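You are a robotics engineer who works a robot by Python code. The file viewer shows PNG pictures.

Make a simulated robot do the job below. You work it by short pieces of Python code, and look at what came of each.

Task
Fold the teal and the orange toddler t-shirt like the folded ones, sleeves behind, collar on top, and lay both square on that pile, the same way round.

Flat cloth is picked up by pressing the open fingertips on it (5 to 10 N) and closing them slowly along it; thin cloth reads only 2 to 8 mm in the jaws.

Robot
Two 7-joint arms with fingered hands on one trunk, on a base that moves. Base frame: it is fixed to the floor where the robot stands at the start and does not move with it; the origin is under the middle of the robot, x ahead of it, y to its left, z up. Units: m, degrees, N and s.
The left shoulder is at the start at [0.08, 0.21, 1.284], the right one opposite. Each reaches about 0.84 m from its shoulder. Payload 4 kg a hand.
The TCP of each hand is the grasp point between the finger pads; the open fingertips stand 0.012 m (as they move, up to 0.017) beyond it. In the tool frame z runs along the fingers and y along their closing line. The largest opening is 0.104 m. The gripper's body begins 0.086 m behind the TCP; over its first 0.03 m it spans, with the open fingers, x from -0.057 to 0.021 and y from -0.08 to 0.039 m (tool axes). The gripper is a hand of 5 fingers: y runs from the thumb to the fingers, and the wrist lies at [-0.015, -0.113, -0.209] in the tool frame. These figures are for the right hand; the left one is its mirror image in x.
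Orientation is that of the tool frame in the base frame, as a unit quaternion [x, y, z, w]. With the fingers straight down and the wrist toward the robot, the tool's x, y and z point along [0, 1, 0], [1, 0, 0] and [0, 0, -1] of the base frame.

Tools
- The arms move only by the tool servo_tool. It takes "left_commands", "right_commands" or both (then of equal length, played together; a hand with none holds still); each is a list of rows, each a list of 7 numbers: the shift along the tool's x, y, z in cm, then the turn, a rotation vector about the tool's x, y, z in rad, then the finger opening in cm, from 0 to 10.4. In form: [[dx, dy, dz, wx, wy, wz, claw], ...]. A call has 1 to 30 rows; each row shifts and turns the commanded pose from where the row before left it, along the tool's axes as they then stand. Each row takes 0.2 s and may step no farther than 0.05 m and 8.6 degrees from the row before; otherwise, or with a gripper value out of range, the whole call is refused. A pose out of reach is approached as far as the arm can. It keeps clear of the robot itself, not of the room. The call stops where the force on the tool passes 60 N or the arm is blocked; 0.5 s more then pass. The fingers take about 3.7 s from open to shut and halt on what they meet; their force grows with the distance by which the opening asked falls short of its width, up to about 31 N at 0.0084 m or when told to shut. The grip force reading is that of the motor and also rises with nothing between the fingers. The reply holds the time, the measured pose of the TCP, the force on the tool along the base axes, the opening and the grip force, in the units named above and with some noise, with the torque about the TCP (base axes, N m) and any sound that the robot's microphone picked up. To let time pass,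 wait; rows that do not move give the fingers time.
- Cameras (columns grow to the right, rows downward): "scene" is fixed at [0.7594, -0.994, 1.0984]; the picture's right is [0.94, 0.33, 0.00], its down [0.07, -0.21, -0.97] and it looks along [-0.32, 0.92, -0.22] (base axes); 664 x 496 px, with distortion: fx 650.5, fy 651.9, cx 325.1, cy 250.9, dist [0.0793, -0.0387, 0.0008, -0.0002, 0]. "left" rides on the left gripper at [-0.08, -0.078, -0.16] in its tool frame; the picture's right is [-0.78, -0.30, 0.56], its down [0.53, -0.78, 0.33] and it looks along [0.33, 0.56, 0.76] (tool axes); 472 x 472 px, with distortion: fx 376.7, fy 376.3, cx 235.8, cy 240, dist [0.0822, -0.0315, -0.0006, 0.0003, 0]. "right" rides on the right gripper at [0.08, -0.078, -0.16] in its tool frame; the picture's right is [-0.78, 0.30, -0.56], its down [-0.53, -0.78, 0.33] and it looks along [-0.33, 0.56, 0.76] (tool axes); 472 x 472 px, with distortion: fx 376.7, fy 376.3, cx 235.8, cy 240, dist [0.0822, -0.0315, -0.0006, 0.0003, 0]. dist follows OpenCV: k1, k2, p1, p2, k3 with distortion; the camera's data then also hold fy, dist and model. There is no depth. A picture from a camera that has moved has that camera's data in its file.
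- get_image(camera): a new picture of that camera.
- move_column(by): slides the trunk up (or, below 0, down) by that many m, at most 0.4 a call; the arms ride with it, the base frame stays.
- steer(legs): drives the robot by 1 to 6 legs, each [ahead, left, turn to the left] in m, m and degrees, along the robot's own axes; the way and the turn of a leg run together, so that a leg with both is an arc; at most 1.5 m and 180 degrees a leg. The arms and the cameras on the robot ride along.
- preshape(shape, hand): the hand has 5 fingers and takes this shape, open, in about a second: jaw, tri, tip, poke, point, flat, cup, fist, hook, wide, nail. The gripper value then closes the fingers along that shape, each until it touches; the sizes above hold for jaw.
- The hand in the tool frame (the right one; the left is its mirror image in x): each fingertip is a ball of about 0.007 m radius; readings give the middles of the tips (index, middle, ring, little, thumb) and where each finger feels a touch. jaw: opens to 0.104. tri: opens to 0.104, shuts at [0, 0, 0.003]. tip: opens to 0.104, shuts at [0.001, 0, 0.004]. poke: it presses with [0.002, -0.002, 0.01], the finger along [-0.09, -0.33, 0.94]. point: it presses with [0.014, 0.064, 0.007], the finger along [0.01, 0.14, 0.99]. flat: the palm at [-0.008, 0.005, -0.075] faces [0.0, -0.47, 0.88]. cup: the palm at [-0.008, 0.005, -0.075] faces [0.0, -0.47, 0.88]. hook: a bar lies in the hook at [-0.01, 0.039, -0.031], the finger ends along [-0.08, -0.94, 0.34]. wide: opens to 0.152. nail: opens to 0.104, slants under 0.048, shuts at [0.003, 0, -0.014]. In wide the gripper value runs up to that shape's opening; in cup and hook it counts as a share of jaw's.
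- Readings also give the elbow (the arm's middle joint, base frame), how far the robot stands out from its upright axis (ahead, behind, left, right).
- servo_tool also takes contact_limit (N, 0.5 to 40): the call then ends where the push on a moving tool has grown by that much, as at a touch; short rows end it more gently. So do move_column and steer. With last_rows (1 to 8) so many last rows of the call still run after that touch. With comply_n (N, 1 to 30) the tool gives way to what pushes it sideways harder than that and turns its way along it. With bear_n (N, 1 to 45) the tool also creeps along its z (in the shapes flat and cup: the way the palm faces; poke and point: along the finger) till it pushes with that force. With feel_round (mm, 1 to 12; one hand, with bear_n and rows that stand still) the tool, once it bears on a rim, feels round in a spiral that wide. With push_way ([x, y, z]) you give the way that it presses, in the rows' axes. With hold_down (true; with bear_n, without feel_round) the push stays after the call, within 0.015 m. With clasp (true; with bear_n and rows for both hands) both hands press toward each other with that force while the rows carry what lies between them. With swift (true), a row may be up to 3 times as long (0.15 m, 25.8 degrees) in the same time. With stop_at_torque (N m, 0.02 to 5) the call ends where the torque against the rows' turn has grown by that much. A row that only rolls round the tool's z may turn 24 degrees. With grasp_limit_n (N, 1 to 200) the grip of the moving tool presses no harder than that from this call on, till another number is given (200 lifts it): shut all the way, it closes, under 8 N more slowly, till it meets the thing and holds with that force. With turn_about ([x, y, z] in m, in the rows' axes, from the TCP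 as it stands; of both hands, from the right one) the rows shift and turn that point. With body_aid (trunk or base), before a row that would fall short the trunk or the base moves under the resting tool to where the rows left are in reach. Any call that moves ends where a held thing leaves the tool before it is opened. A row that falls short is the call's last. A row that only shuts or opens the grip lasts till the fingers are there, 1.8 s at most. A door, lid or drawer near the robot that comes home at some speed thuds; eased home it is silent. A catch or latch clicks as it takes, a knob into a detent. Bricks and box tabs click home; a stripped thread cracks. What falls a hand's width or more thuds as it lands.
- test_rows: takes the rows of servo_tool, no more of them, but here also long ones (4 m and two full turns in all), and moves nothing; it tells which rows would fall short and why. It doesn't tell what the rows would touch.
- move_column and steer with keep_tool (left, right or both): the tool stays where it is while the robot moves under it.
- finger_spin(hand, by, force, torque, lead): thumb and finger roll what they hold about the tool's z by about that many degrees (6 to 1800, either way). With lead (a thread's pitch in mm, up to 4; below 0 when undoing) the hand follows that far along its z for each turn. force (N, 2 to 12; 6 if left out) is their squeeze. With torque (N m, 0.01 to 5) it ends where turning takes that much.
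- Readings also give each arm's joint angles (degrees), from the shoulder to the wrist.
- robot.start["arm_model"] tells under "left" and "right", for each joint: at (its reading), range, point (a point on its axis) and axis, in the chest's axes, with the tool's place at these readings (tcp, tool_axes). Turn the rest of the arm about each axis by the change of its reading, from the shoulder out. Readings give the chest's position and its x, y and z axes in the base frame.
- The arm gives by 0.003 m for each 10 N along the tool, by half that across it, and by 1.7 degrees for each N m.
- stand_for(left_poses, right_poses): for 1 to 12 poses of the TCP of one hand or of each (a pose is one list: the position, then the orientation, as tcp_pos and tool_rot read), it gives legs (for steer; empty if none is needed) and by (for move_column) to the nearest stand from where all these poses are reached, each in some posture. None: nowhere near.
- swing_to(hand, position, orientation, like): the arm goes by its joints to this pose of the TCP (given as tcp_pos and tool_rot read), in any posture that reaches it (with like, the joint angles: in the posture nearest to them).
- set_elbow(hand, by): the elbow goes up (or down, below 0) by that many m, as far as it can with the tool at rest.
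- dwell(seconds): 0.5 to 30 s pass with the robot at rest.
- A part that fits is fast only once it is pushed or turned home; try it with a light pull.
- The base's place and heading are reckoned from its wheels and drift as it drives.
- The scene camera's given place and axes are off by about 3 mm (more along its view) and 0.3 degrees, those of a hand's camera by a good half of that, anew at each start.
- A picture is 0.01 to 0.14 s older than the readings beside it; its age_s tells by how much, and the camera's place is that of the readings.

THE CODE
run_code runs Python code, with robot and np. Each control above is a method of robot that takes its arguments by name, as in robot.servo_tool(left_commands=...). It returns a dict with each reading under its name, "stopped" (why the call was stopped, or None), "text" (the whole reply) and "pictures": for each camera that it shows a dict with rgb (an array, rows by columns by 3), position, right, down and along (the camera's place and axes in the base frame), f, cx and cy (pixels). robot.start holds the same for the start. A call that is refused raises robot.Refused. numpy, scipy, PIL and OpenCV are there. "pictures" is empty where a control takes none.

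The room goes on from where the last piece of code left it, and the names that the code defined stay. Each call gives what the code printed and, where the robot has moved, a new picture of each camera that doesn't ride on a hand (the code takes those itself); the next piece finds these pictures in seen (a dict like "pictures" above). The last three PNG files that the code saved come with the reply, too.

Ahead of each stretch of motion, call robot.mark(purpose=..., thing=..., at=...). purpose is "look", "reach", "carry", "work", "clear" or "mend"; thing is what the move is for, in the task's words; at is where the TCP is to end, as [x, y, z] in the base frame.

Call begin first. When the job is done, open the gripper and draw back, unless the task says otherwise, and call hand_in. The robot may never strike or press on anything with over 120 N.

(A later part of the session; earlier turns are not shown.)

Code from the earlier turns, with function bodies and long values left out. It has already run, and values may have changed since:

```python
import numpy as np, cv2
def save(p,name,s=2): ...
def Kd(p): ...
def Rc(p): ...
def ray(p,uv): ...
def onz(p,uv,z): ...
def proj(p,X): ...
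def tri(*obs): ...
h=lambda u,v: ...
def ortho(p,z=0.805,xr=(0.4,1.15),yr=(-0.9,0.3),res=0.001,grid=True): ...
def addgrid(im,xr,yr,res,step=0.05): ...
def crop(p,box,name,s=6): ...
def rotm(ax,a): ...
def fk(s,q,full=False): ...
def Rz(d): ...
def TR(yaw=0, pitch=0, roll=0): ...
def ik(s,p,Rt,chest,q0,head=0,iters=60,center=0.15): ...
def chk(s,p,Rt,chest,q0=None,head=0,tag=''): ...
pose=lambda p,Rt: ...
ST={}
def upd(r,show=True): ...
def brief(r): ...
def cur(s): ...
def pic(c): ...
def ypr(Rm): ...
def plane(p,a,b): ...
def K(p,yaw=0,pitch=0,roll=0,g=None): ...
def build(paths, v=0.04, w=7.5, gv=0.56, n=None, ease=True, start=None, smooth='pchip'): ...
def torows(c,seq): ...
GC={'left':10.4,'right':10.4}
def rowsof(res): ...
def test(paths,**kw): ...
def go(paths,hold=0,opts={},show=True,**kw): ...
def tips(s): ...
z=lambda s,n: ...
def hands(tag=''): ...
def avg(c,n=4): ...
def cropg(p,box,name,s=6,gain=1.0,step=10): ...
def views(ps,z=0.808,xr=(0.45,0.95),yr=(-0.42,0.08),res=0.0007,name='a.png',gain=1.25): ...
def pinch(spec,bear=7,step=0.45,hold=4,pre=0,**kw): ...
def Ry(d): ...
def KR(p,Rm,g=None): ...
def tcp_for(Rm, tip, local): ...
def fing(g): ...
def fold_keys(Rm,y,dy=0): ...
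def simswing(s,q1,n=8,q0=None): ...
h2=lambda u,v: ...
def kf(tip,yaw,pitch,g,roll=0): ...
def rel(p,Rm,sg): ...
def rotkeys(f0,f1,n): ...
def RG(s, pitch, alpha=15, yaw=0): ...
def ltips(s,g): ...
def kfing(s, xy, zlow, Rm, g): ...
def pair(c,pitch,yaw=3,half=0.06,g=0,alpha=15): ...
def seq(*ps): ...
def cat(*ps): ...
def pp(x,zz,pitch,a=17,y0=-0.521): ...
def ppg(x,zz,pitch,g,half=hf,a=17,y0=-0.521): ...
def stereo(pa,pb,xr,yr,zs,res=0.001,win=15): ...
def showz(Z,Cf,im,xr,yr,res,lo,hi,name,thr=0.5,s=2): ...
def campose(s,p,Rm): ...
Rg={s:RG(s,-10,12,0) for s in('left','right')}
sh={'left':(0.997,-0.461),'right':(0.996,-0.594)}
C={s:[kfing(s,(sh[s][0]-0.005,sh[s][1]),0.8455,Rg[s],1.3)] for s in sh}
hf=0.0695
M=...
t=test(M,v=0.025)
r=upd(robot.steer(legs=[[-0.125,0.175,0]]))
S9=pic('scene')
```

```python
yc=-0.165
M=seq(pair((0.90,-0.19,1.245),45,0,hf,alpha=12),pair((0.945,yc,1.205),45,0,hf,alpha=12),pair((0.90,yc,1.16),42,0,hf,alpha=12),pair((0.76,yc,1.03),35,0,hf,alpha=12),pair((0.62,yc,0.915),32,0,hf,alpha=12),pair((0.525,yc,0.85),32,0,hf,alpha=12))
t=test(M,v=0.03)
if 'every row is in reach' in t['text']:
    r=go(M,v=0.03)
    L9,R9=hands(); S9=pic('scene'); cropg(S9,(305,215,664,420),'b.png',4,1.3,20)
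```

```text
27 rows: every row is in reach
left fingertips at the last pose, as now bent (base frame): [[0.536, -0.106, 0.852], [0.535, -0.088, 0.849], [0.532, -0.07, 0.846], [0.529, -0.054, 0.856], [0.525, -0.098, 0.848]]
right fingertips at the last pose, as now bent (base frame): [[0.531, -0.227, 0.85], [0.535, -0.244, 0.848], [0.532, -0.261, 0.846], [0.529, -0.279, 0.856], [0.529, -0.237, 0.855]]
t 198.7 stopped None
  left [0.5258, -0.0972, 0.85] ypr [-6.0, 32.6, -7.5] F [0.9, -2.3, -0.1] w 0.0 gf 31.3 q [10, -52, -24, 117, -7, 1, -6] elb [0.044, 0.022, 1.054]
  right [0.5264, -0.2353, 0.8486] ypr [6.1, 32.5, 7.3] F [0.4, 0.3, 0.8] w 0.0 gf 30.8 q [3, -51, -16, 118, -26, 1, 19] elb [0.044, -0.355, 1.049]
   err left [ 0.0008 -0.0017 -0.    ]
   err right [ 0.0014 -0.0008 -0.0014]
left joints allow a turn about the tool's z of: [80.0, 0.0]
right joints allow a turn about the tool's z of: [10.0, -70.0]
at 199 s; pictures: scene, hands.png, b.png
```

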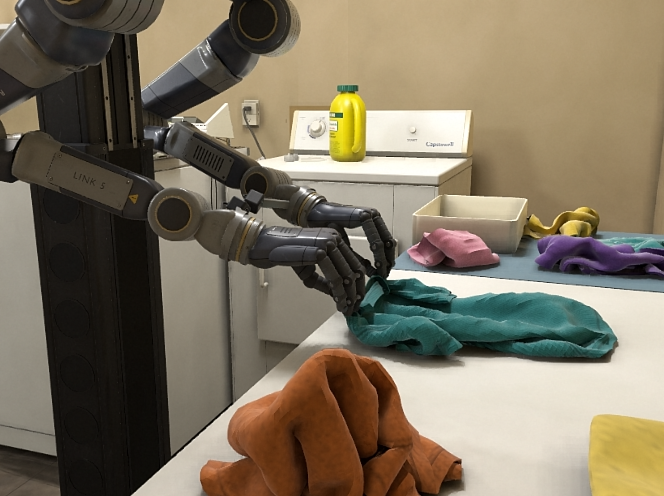

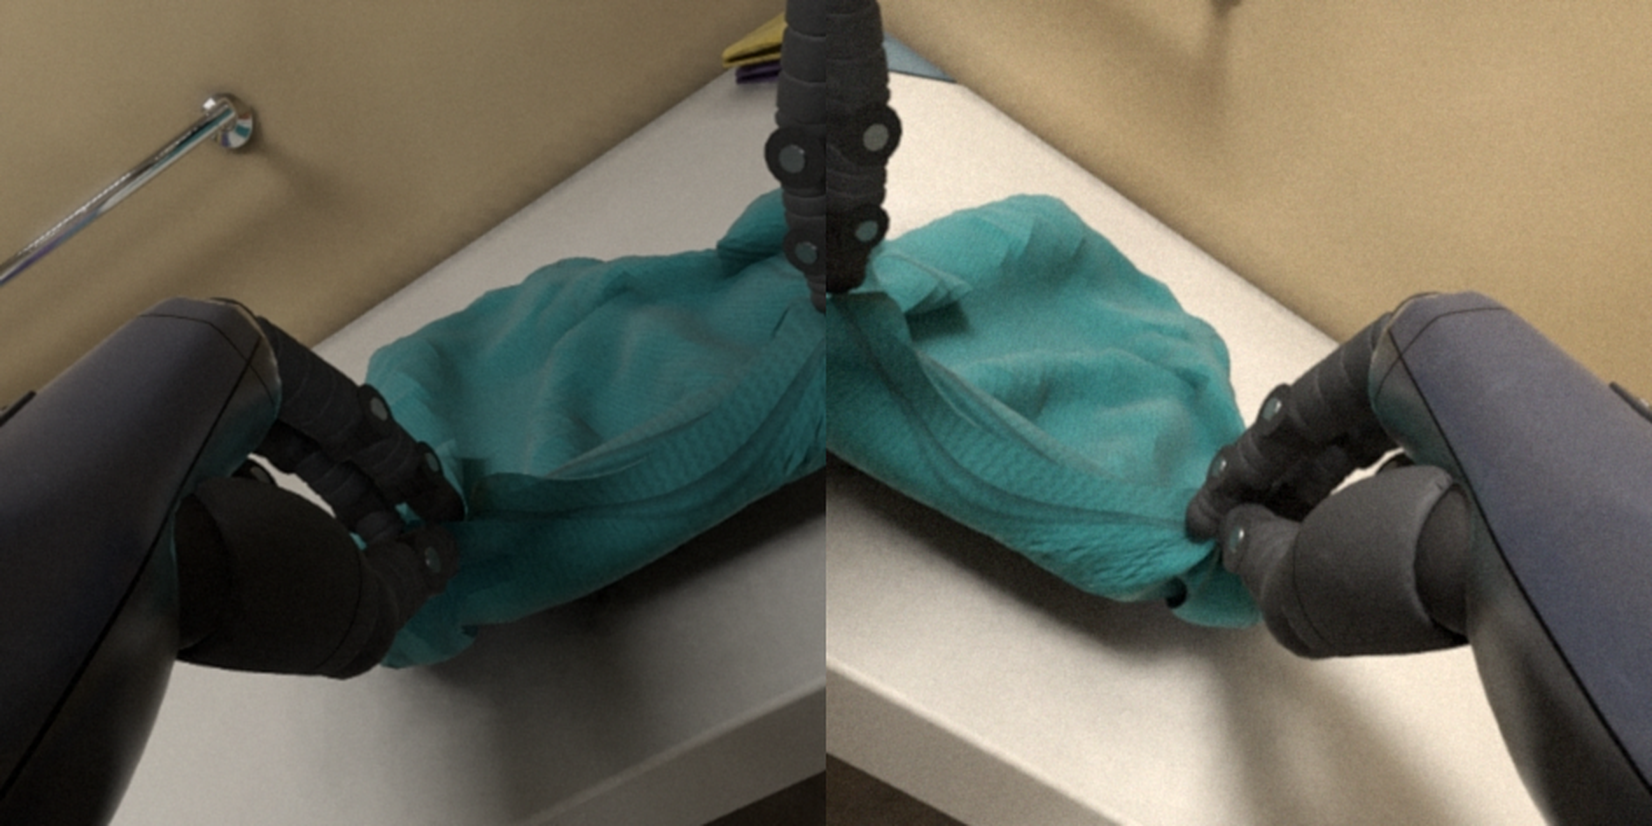

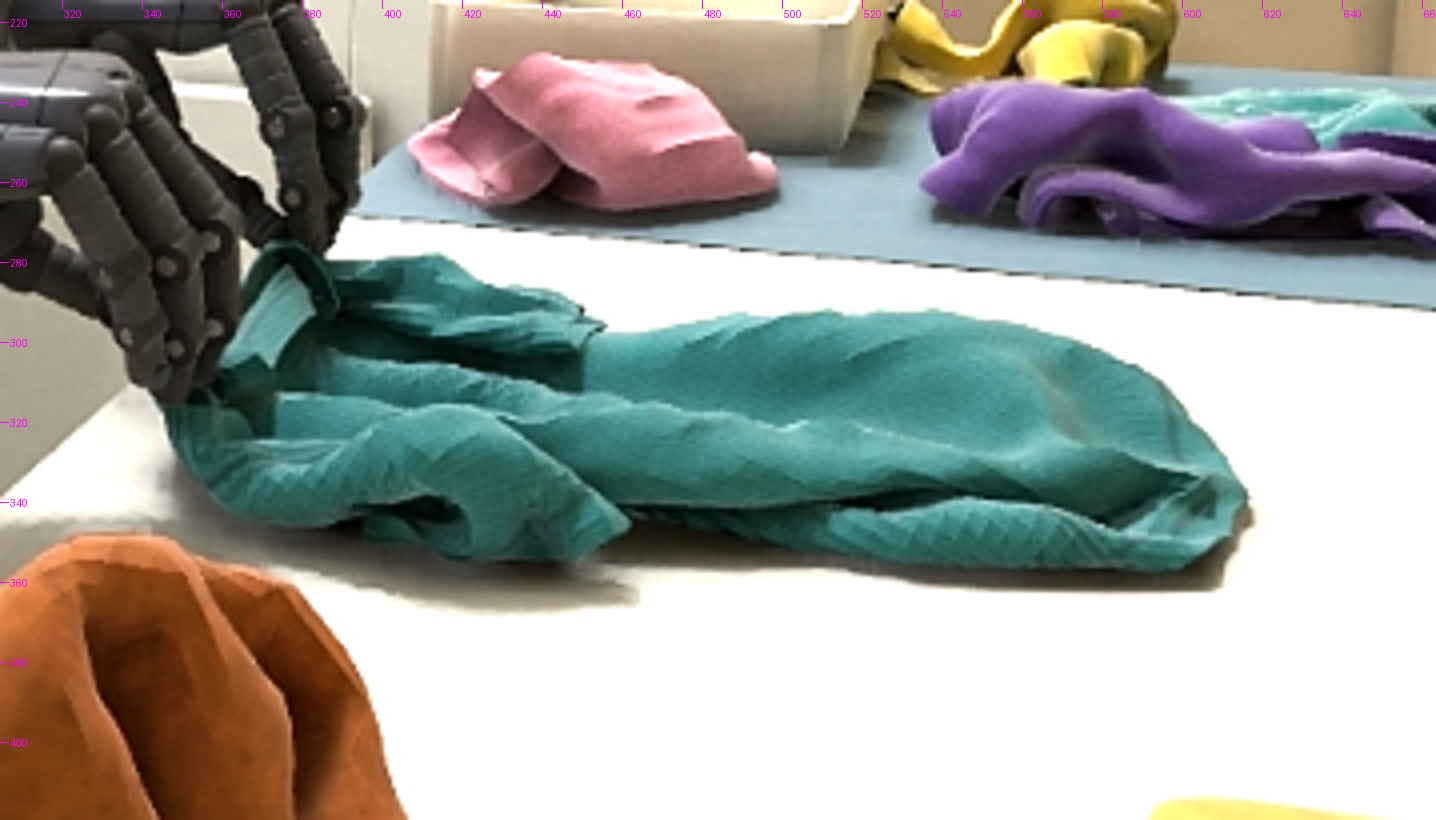

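```python
def pg(x,zz,pitch,g,half=hf,a=12): return pair((x,yc,zz),pitch,0,half,g,alpha=a)
r=go(seq(pg(0.515,0.829,32,0)),v=0.012,show=False)
M=seq(pg(0.510,0.830,28,1.5),pg(0.500,0.834,18,2.4),pg(0.50,0.88,10,3.2,0.085))
M=cat(M,{'left':[K((0.58,0.02,1.0),-45,0,0,4)],'right':[K((0.58,-0.35,1.0),45,0,0,4)]})
t=test(M,v=0.03,gv=0.5)
if 'every row is in reach' in t['text']:
    r=go(M,v=0.03,gv=0.5)
    L9,R9=avg('left',3),avg('right',3); S9=pic('scene'); views([L9,R9],0.815,xr=(0.45,0.92),yr=(-0.37,0.03),res=0.0005,gain=1.4); cropg(S9,(305,235,664,400),'b.png',4,1.3,20)
```

```text
14 rows: every row is in reach
left fingertips at the last pose, as now bent (base frame): [[0.582, 0.007, 0.995], [0.592, 0.023, 0.996], [0.599, 0.039, 0.999], [0.611, 0.048, 1.012], [0.577, 0.021, 0.999]]
right fingertips at the last pose, as now bent (base frame): [[0.579, -0.341, 0.997], [0.592, -0.353, 0.997], [0.599, -0.368, 1.0], [0.612, -0.378, 1.013], [0.585, -0.347, 1.004]]
t 205.6 stopped None
  left [0.5793, 0.0199, 0.9999] ypr [-44.5, -0.3, -0.0] F [0.3, -1.1, 0.0] w 0.0386 gf 0.0 q [40, 25, -30, 128, 47, -115, -21] elb [0.367, 0.136, 0.945]
  right [0.5792, -0.3493, 1.0008] ypr [45.1, -0.0, 0.0] F [-0.4, -1.3, 0.4] w 0.0395 gf 0.0 q [47, 26, -31, 127, 52, -116, -24] elb [0.361, -0.456, 0.948]
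   err left [-0.0007 -0.0001 -0.0001]
   err right [-0.0008  0.0007  0.0008]
left joints allow a turn about the tool's z of: [200.0, -40.0]
right joints allow a turn about the tool's z of: [40.0, -190.0]
at 206 s; pictures: scene, a.png, b.png
```

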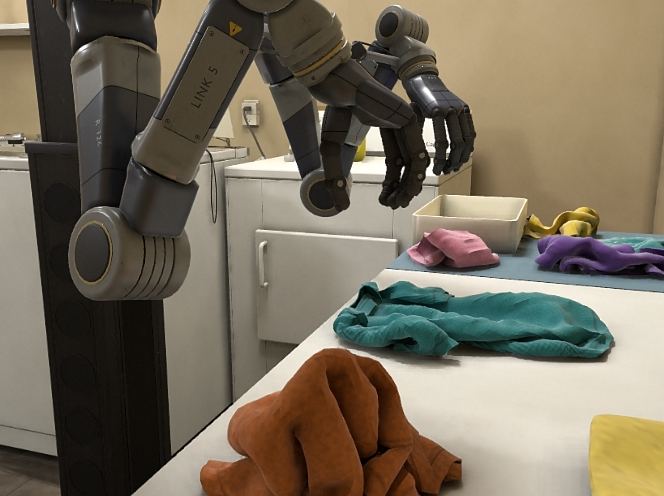

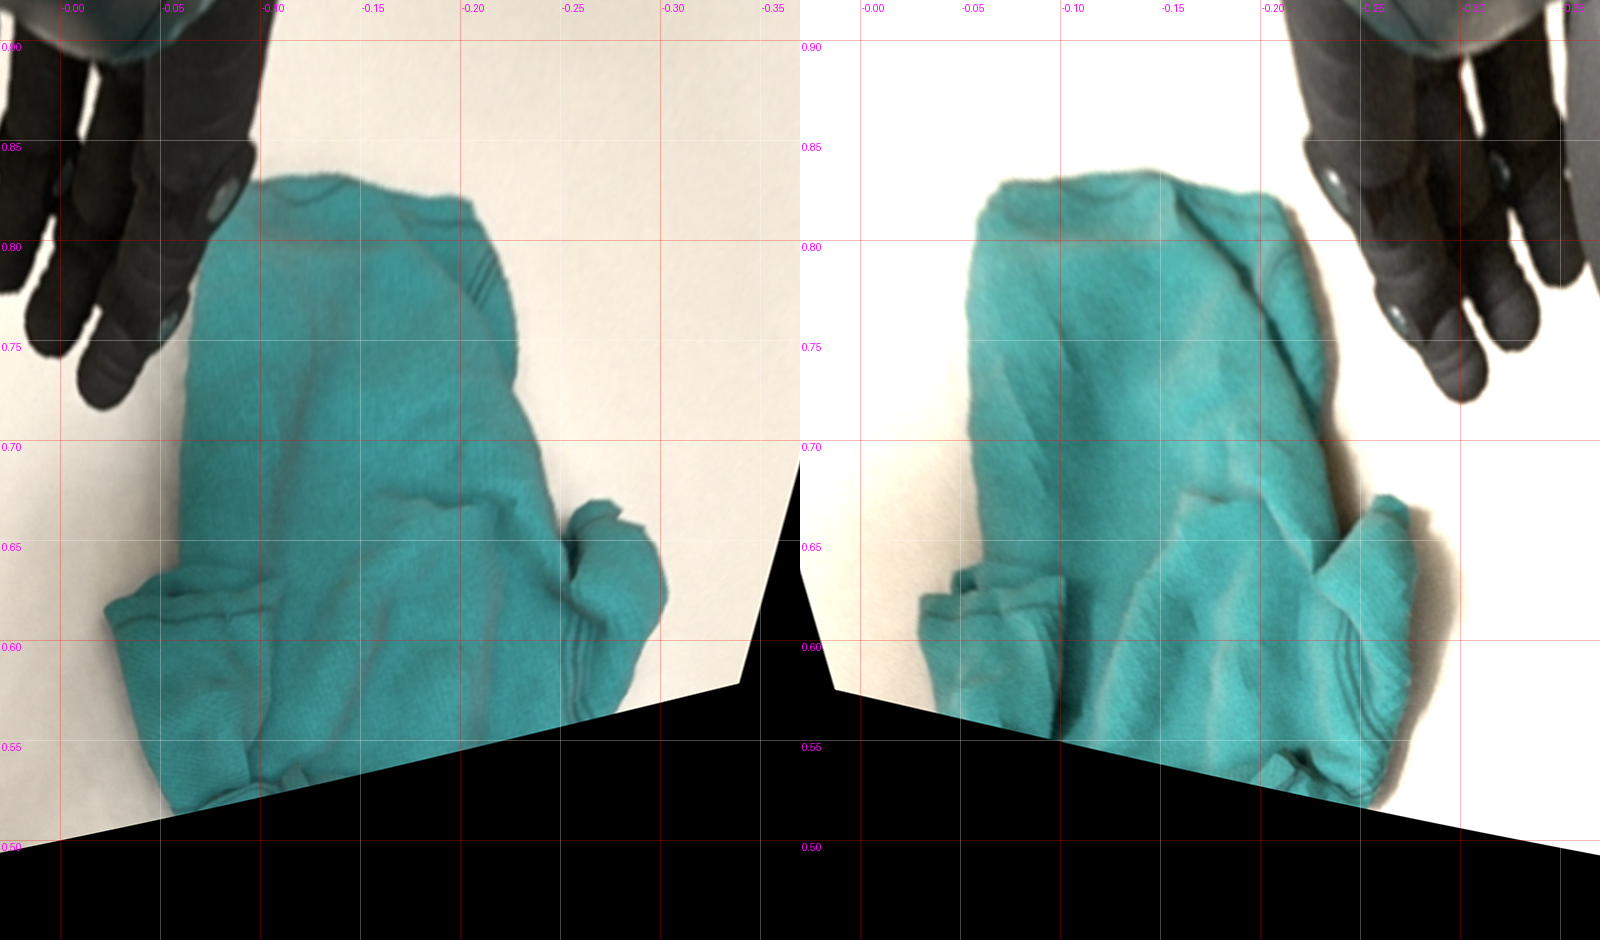

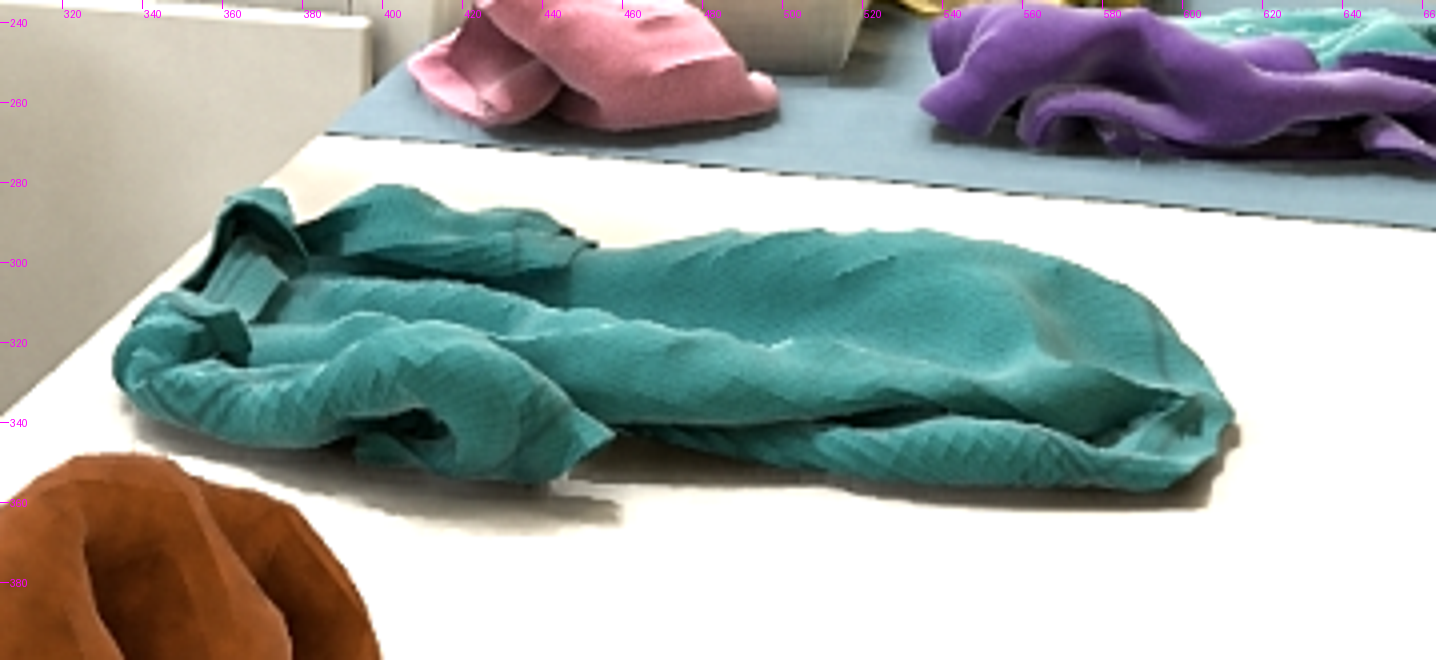

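```python
robot.mark(purpose='mend',thing='teal t-shirt: take it wide at the sleeve seams',at=[0.535,-0.16,0.82])
M={'left':[K((0.535,-0.035,0.89),-65,8,0,3.6)],'right':[K((0.54,-0.282,0.89),65,8,0,3.6)]}
t=test(M,v=0.03)
if 'every row is in reach' in t['text']:
    r=go(M,v=0.03)
    L10,R10=avg('left',3),avg('right',3); hands(); views([L10,R10],0.82,xr=(0.45,0.72),yr=(-0.33,0.0),res=0.0004,gain=1.5)
```

```text
7 rows: every row is in reach
left fingertips at the last pose, as now bent (base frame): [[0.541, -0.062, 0.889], [0.556, -0.055, 0.889], [0.571, -0.047, 0.893], [0.585, -0.041, 0.906], [0.524, -0.011, 0.883]]
right fingertips at the last pose, as now bent (base frame): [[0.547, -0.255, 0.89], [0.562, -0.263, 0.89], [0.577, -0.27, 0.894], [0.591, -0.276, 0.906], [0.529, -0.307, 0.883]]
t 207.9 stopped None
  left [0.5341, -0.0346, 0.8894] ypr [-65.2, 7.9, 0.1] F [0.6, 0.1, -2.1] w 0.0366 gf 0.1 q [45, -8, -30, 124, 41, -103, -66] elb [0.239, 0.021, 0.93]
  right [0.5405, -0.2826, 0.8902] ypr [64.9, 7.9, -0.0] F [1.6, -0.9, 0.5] w 0.0369 gf 0.1 q [53, -6, -36, 122, 42, -105, -66] elb [0.249, -0.331, 0.928]
   err left [-0.0009  0.0004 -0.0006]
   err right [ 0.0005 -0.0006  0.0002]
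left joints allow a turn about the tool's z of: [240.0, -20.0]
right joints allow a turn about the tool's z of: [30.0, -220.0]
at 208 s; pictures: scene, hands.png, a.png
```

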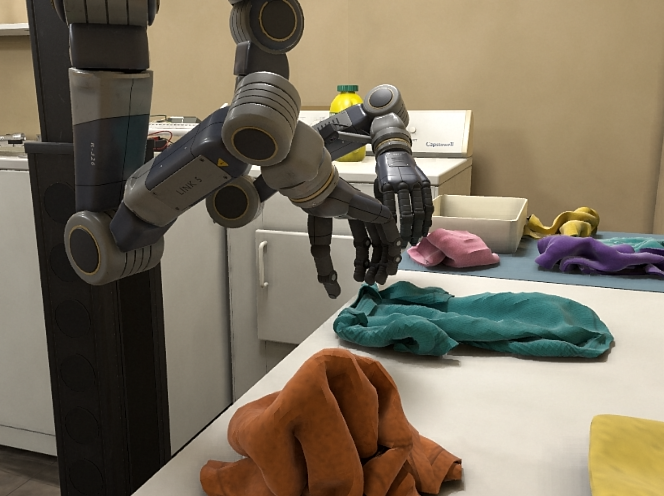

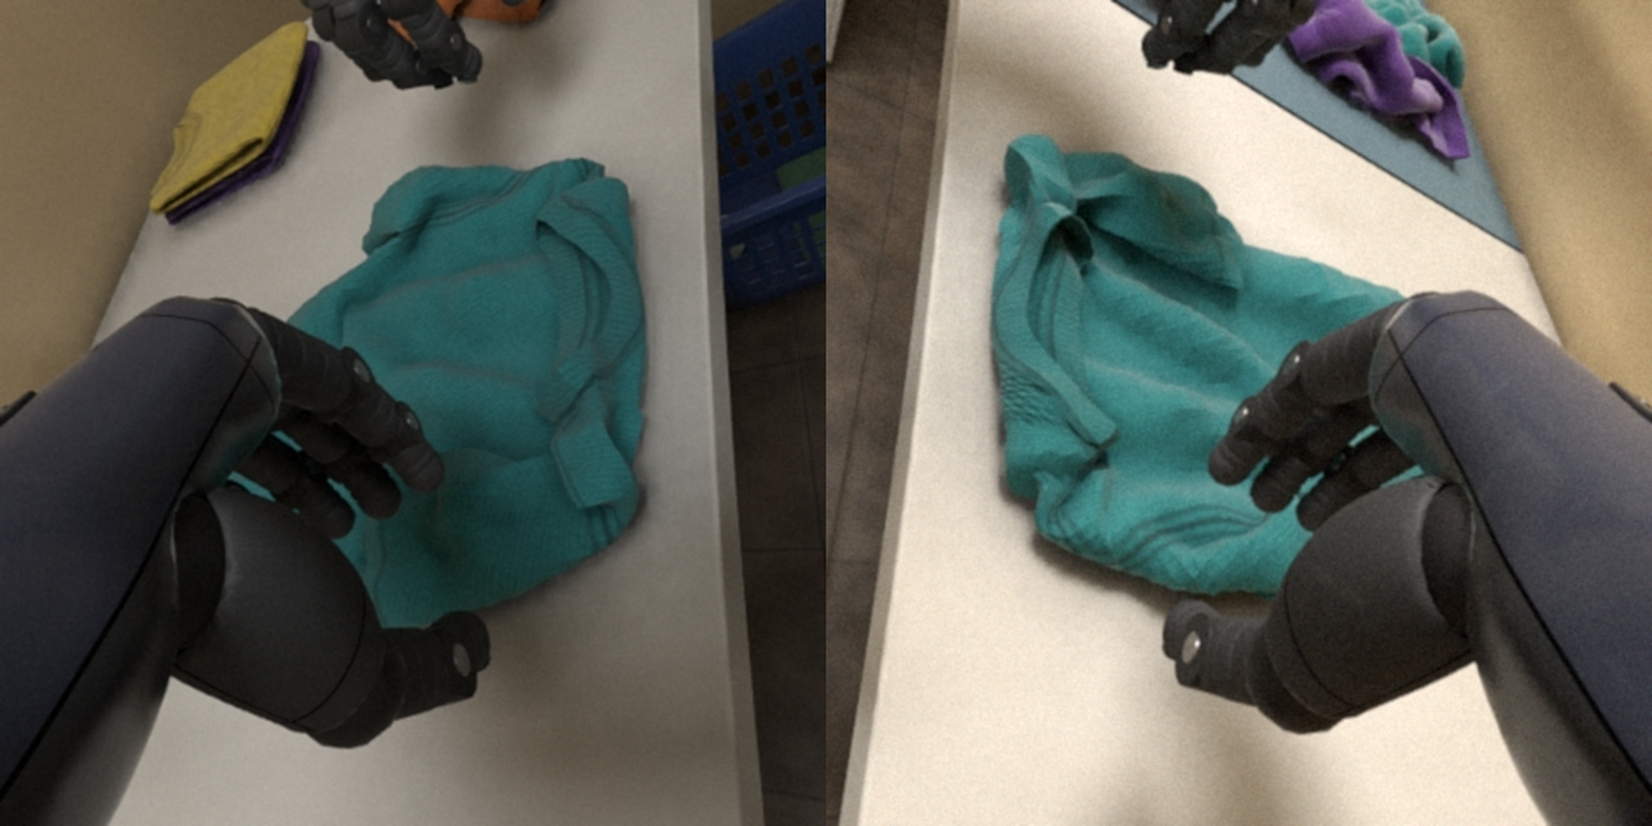

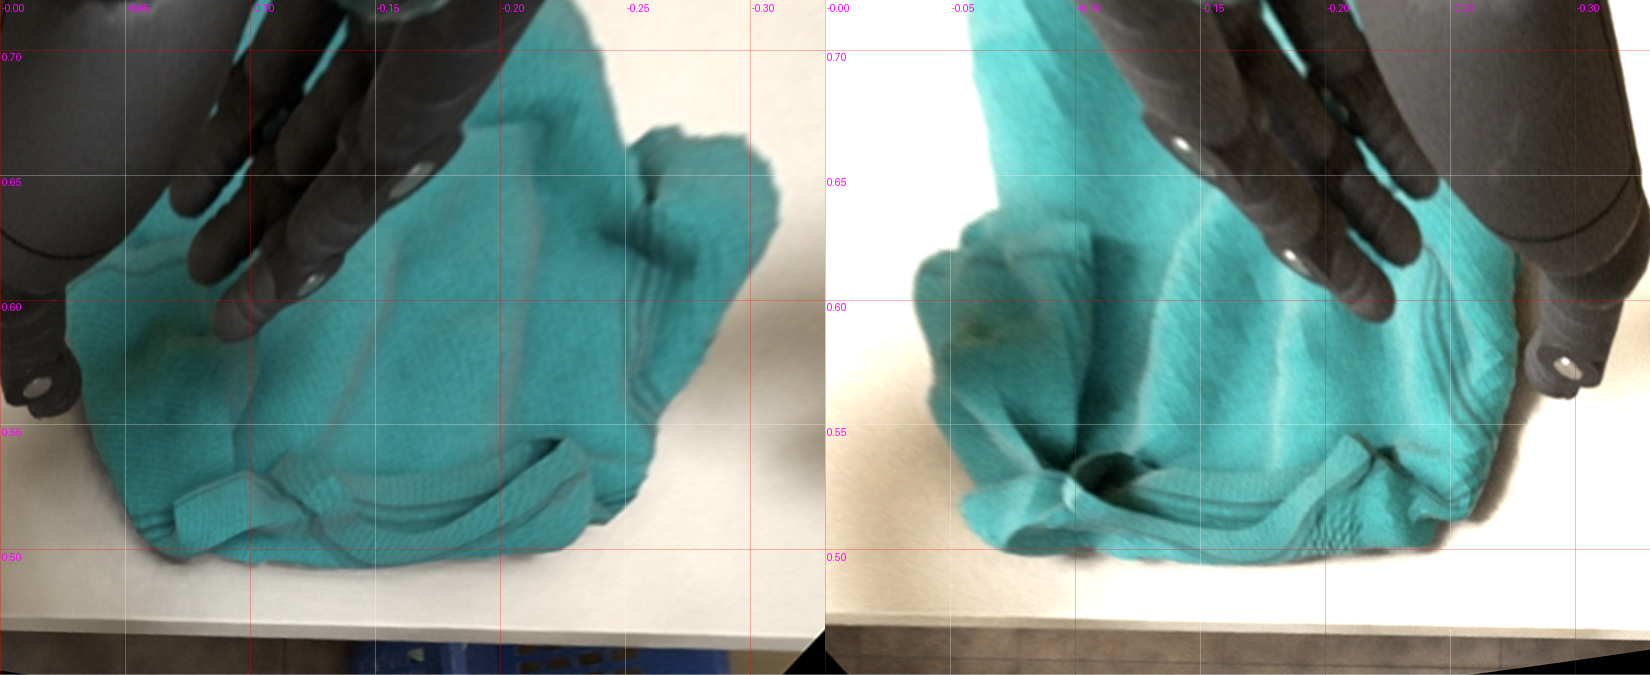

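```python
def kmid(s,mid,Rm,g):  # middle between thumb and index/middle tips at mid
    return KR(np.array(mid,float)-Rm@np.array([0,0,0.0035]),Rm,g)
RLg,RRg=TR(-88,-10,0),TR(76,18,0)
D={'left':[kmid('left',(0.557,-0.088,0.86),RLg,2.6),kmid('left',(0.558,-0.090,0.8165),RLg,2.6)],
   'right':[kmid('right',(0.545,-0.266,0.86),RRg,2.4),kmid('right',(0.545,-0.265,0.8145),RRg,2.4)]}
t=test(D,v=0.02)
if 'every row is in reach' in t['text']:
    r=go(D,v=0.018,hold=1); print(tips('left'),tips('right')); hands()
```

```text
8 rows: every row is in reach
left fingertips at the last pose, as now bent (base frame): [[0.553, -0.115, 0.812], [0.57, -0.114, 0.812], [0.587, -0.115, 0.816], [0.602, -0.119, 0.827], [0.558, -0.064, 0.822]]
right fingertips at the last pose, as now bent (base frame): [[0.545, -0.24, 0.822], [0.562, -0.244, 0.822], [0.577, -0.249, 0.826], [0.592, -0.254, 0.838], [0.54, -0.289, 0.807]]
t 210.2 stopped None
  left [0.5582, -0.0905, 0.8197] ypr [-88.0, -10.0, 0.1] F [-0.2, -0.9, -1.2] w 0.0272 gf 0.0 q [28, 9, -47, 104, 32, -98, -61] elb [0.312, 0.086, 0.926]
  right [0.5447, -0.2661, 0.8185] ypr [76.1, 18.0, -0.2] F [0.5, -0.4, 3.3] w 0.0235 gf 0.0 q [54, -8, -32, 104, 51, -101, -90] elb [0.244, -0.32, 0.93]
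   err left [ 0.0002  0.0001 -0.0002]
   err right [-0.     -0.0001  0.0007]
left joints allow a turn about the tool's z of: [170.0, -80.0]
right joints allow a turn about the tool's z of: [30.0, -230.0]
[[ 0.5534 -0.1098  0.8127]
 [ 0.5698 -0.1089  0.812 ]
 [ 0.5863 -0.1106  0.8164]
 [ 0.6011 -0.1133  0.8276]
 [ 0.5588 -0.069   0.8201]] [[ 0.543  -0.2457  0.8209]
 [ 0.5603 -0.2504  0.8212]
 [ 0.5756 -0.2543  0.8242]
 [ 0.5906 -0.2595  0.8367]
 [ 0.5405 -0.2827  0.8098]]
at 210 s; pictures: scene, hands.png
```

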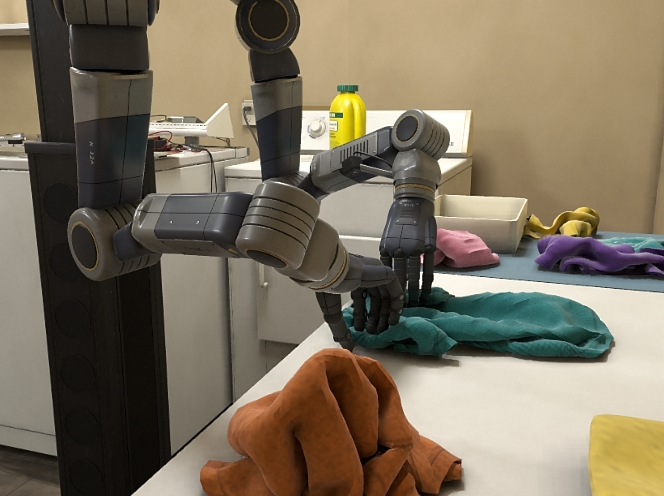

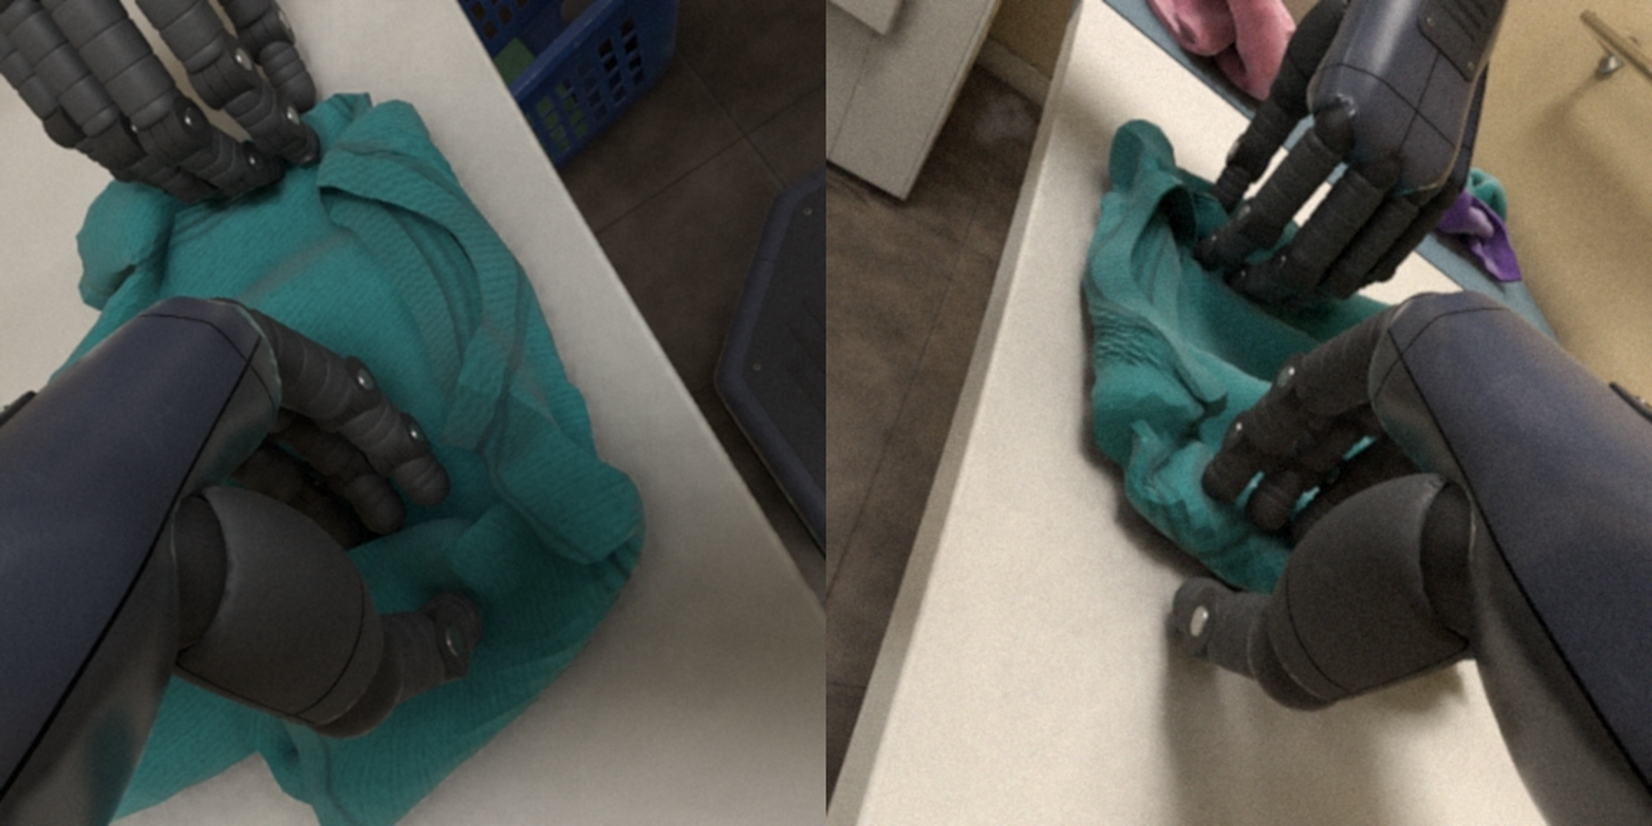

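```python
def shut(hs,n=6):
    r=upd(robot.servo_tool(**{s+'_commands':[[0,0,0,0,0,0,0]]*n for s in hs}))
    for s in hs: GC[s]=0
    return r
C={'left':[kmid('left',(0.558,-0.087,0.8158),RLg,1.3)],'right':[kmid('right',(0.546,-0.262,0.8145),RRg,1.3)]}
r=go(C,v=0.01,gv=0.45,ease=False,show=False); r=shut(['left','right'])
if not r['stopped'] and ST['left_gripper_force']>5 and ST['right_gripper_force']>5:
    M={'left':[K((0.555,-0.07,0.865),-70,0,0,0),K((0.56,-0.045,0.92),-35,8,0,0)],'right':[K((0.548,-0.27,0.865),62,15,0,0),K((0.56,-0.285,0.92),35,10,0,0)]}
    r=go(M,v=0.02)
hands(); S9=pic('scene'); cropg(S9,(305,175,664,400),'b.png',4,1.3,20)
```

```text
t 213.3 stopped stopped in row 5 (right hand): the held thing left the tool; the commanded pose is now the measured one
  left [0.5583, -0.0878, 0.8194] ypr [-88.0, -10.0, 0.1] F [0.1, -1.7, -2.0] w 0.0009 gf 31.2 q [29, 9, -47, 104, 32, -98, -62] elb [0.311, 0.085, 0.926]
  right [0.5457, -0.2632, 0.8175] ypr [76.1, 18.0, -0.2] F [0.2, 0.4, 0.1] w 0.0 gf 0.1 q [54, -8, -32, 103, 51, -100, -90] elb [0.243, -0.32, 0.93]
at 216 s; pictures: scene, hands.png, b.png
```

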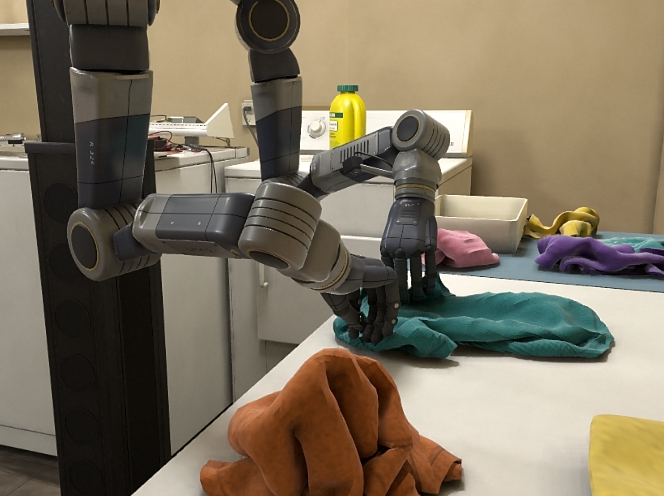

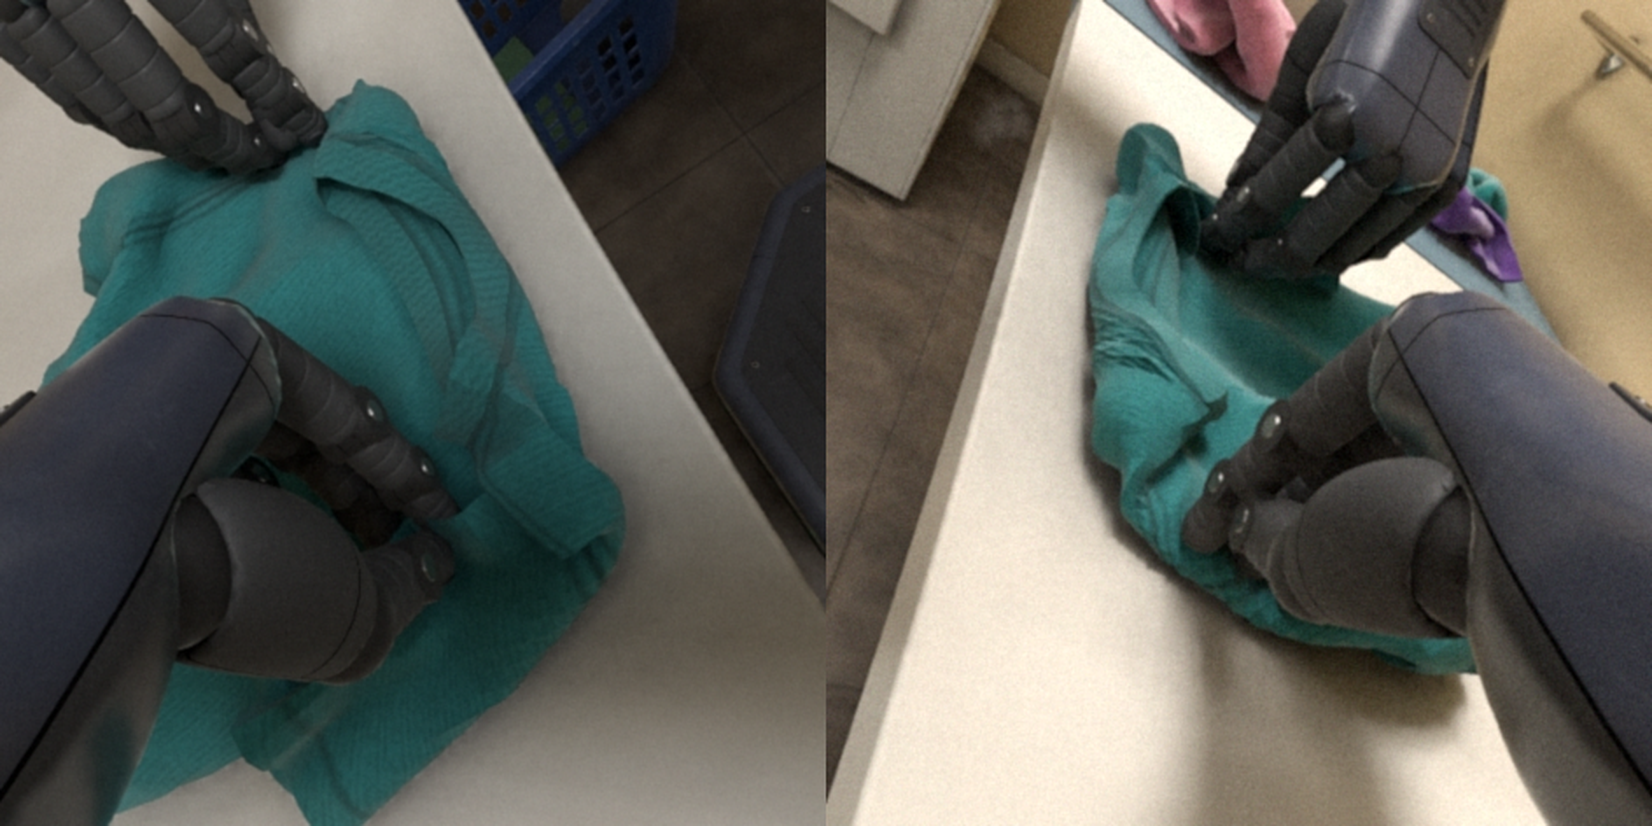

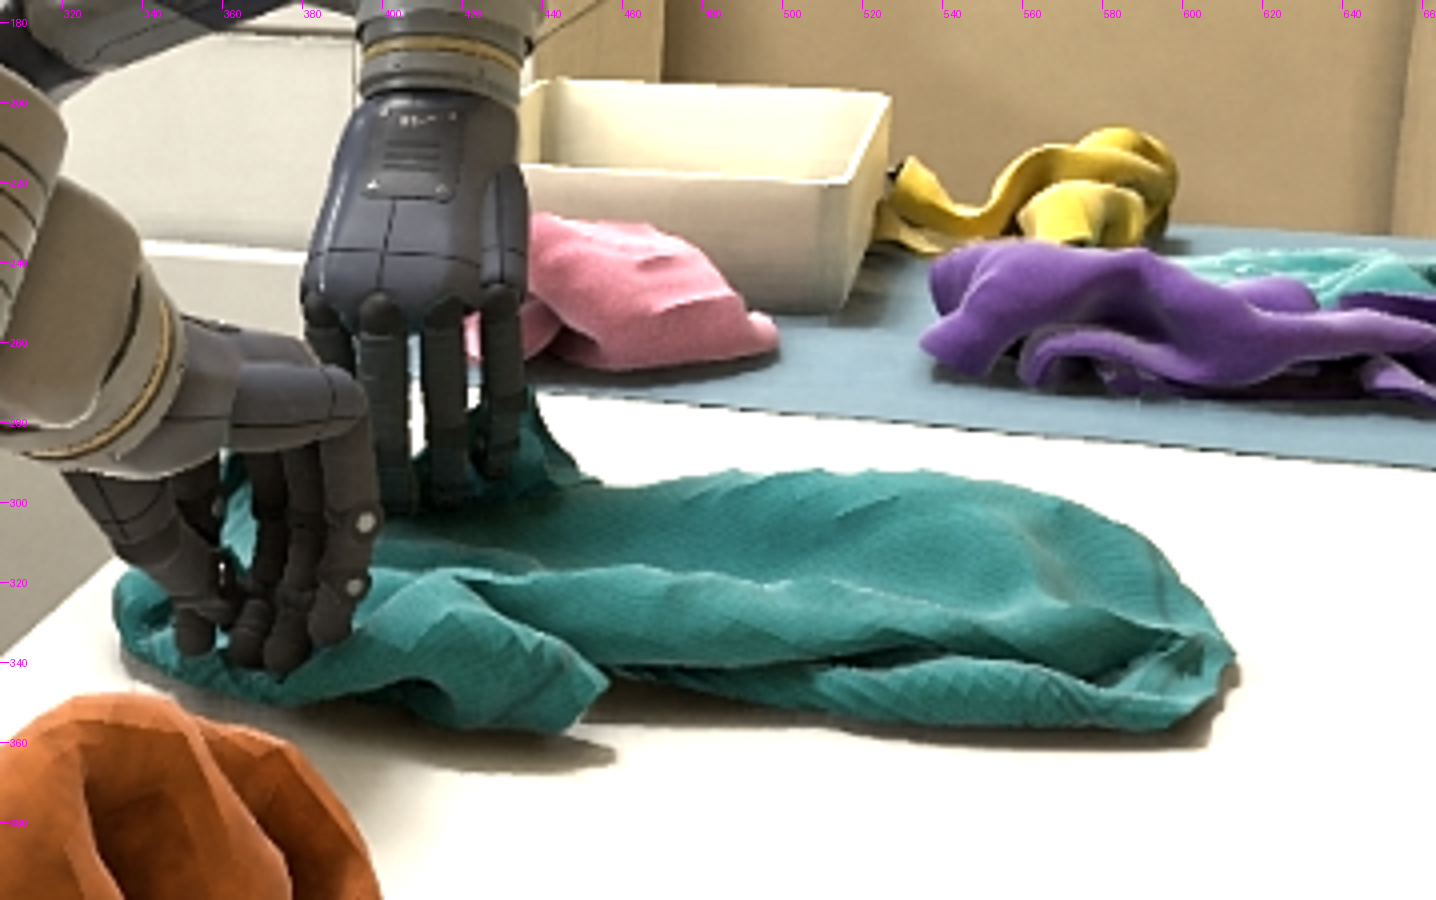

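```python
RRg=TR(76,6,0)
r=go({'right':[kmid('right',(0.546,-0.268,0.838),TR(76,12,0),0.1),kmid('right',(0.546,-0.268,0.84),RRg,3.2),kmid('right',(0.546,-0.267,0.8125),RRg,3.2)]},v=0.014,ease=False,show=False)
r=upd(robot.servo_tool(right_commands=z('right',4),bear_n=8)); print(tips('right'))
r=pinch({'right':1},bear=8,step=0.4); print(tips('right')); hands()
```

```text
t 221.7 stopped None
  left [0.5582, -0.0878, 0.8193] ypr [-88.0, -10.0, 0.1] F [-0.1, -2.0, -2.2] w 0.0009 gf 31.3 q [29, 9, -47, 104, 32, -98, -62] elb [0.311, 0.086, 0.926]
  right [0.5463, -0.2676, 0.8149] ypr [75.9, 5.5, -0.2] F [0.4, -2.0, 9.7] w 0.0309 gf 0.0 q [48, -6, -36, 108, 39, -98, -81] elb [0.246, -0.334, 0.928]
[[ 0.5463 -0.2428  0.8133]
 [ 0.5636 -0.2481  0.8137]
 [ 0.5785 -0.252   0.8173]
 [ 0.5932 -0.2545  0.8301]
 [ 0.5402 -0.2903  0.8091]]
t 224.4 stopped None
  left [0.5582, -0.0877, 0.8194] ypr [-88.0, -10.0, 0.1] F [0.1, -2.1, -2.5] w 0.0009 gf 30.5 q [29, 9, -47, 104, 32, -98, -62] elb [0.311, 0.085, 0.926]
  right [0.5498, -0.2528, 0.8122] ypr [75.9, 6.1, -0.0] F [1.1, -1.5, 8.4] w 0.0018 gf 31.0 q [47, -6, -38, 107, 39, -96, -79] elb [0.245, -0.335, 0.928]
[]
[[ 0.5384 -0.2427  0.8105]
 [ 0.5607 -0.2487  0.8104]
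 [ 0.5771 -0.2554  0.8134]
 [ 0.5924 -0.2584  0.8248]
 [ 0.5483 -0.2476  0.815 ]]
at 224 s; pictures: scene, hands.png
```

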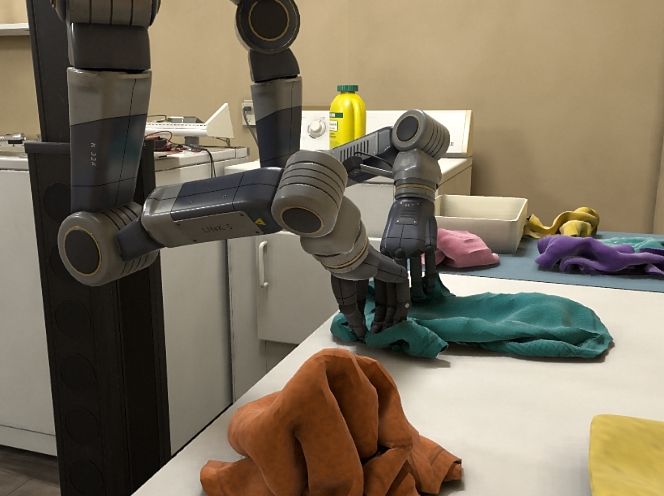

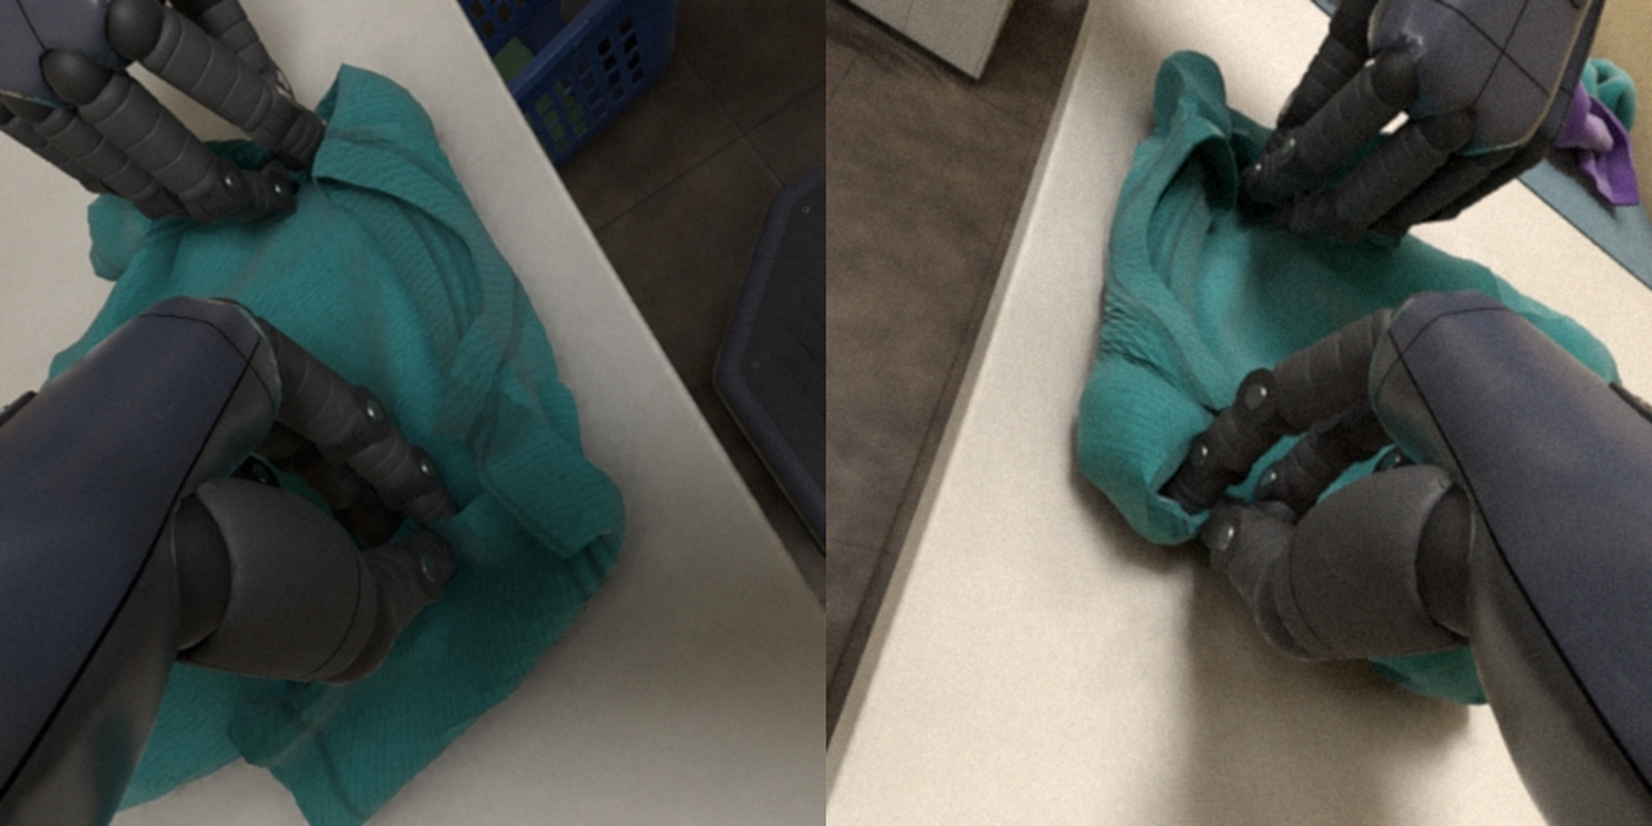

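```python
M={'left':[K((0.558,-0.07,0.865),-70,0,0,0),K((0.58,-0.045,0.94),-35,8,0,0),K((0.63,-0.035,1.02),-10,10,0,0)],'right':[K((0.55,-0.265,0.865),62,10,0,0),K((0.58,-0.28,0.94),35,10,0,0),K((0.63,-0.288,1.02),10,10,0,0)]}
t=test(M,v=0.025)
if 'every row is in reach' in t['text']:
    r=go(M,v=0.025)
    hands(); S9=pic('scene'); cropg(S9,(345,100,664,400),'b.png',3,1.3,20)
```

```text
13 rows: every row is in reach
left fingertips at the last pose, as now bent (base frame): [[0.638, -0.043, 1.018], [0.638, -0.026, 1.018], [0.636, -0.008, 1.021], [0.639, 0.007, 1.033], [0.627, -0.034, 1.019]]
right fingertips at the last pose, as now bent (base frame): [[0.634, -0.273, 1.015], [0.639, -0.296, 1.015], [0.639, -0.314, 1.017], [0.641, -0.33, 1.03], [0.634, -0.284, 1.02]]
t 227.5 stopped None
  left [0.63, -0.0352, 1.0206] ypr [-10.0, 9.9, 0.2] F [1.6, -1.2, -1.7] w 0.001 gf 31.4 q [24, 25, -44, 133, 7, -104, 18] elb [0.387, 0.116, 0.946]
  right [0.6298, -0.2875, 1.0172] ypr [10.5, 9.7, -0.2] F [0.9, -0.9, 0.0] w 0.0006 gf 31.0 q [34, 26, -49, 133, 12, -102, 17] elb [0.377, -0.441, 0.948]
   err left [ 0.     -0.0002  0.0006]
   err right [-0.0002  0.0005 -0.0028]
left joints allow a turn about the tool's z of: [240.0, -30.0]
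right joints allow a turn about the tool's z of: [30.0, -240.0]
at 229 s; pictures: scene, hands.png, b.png
```

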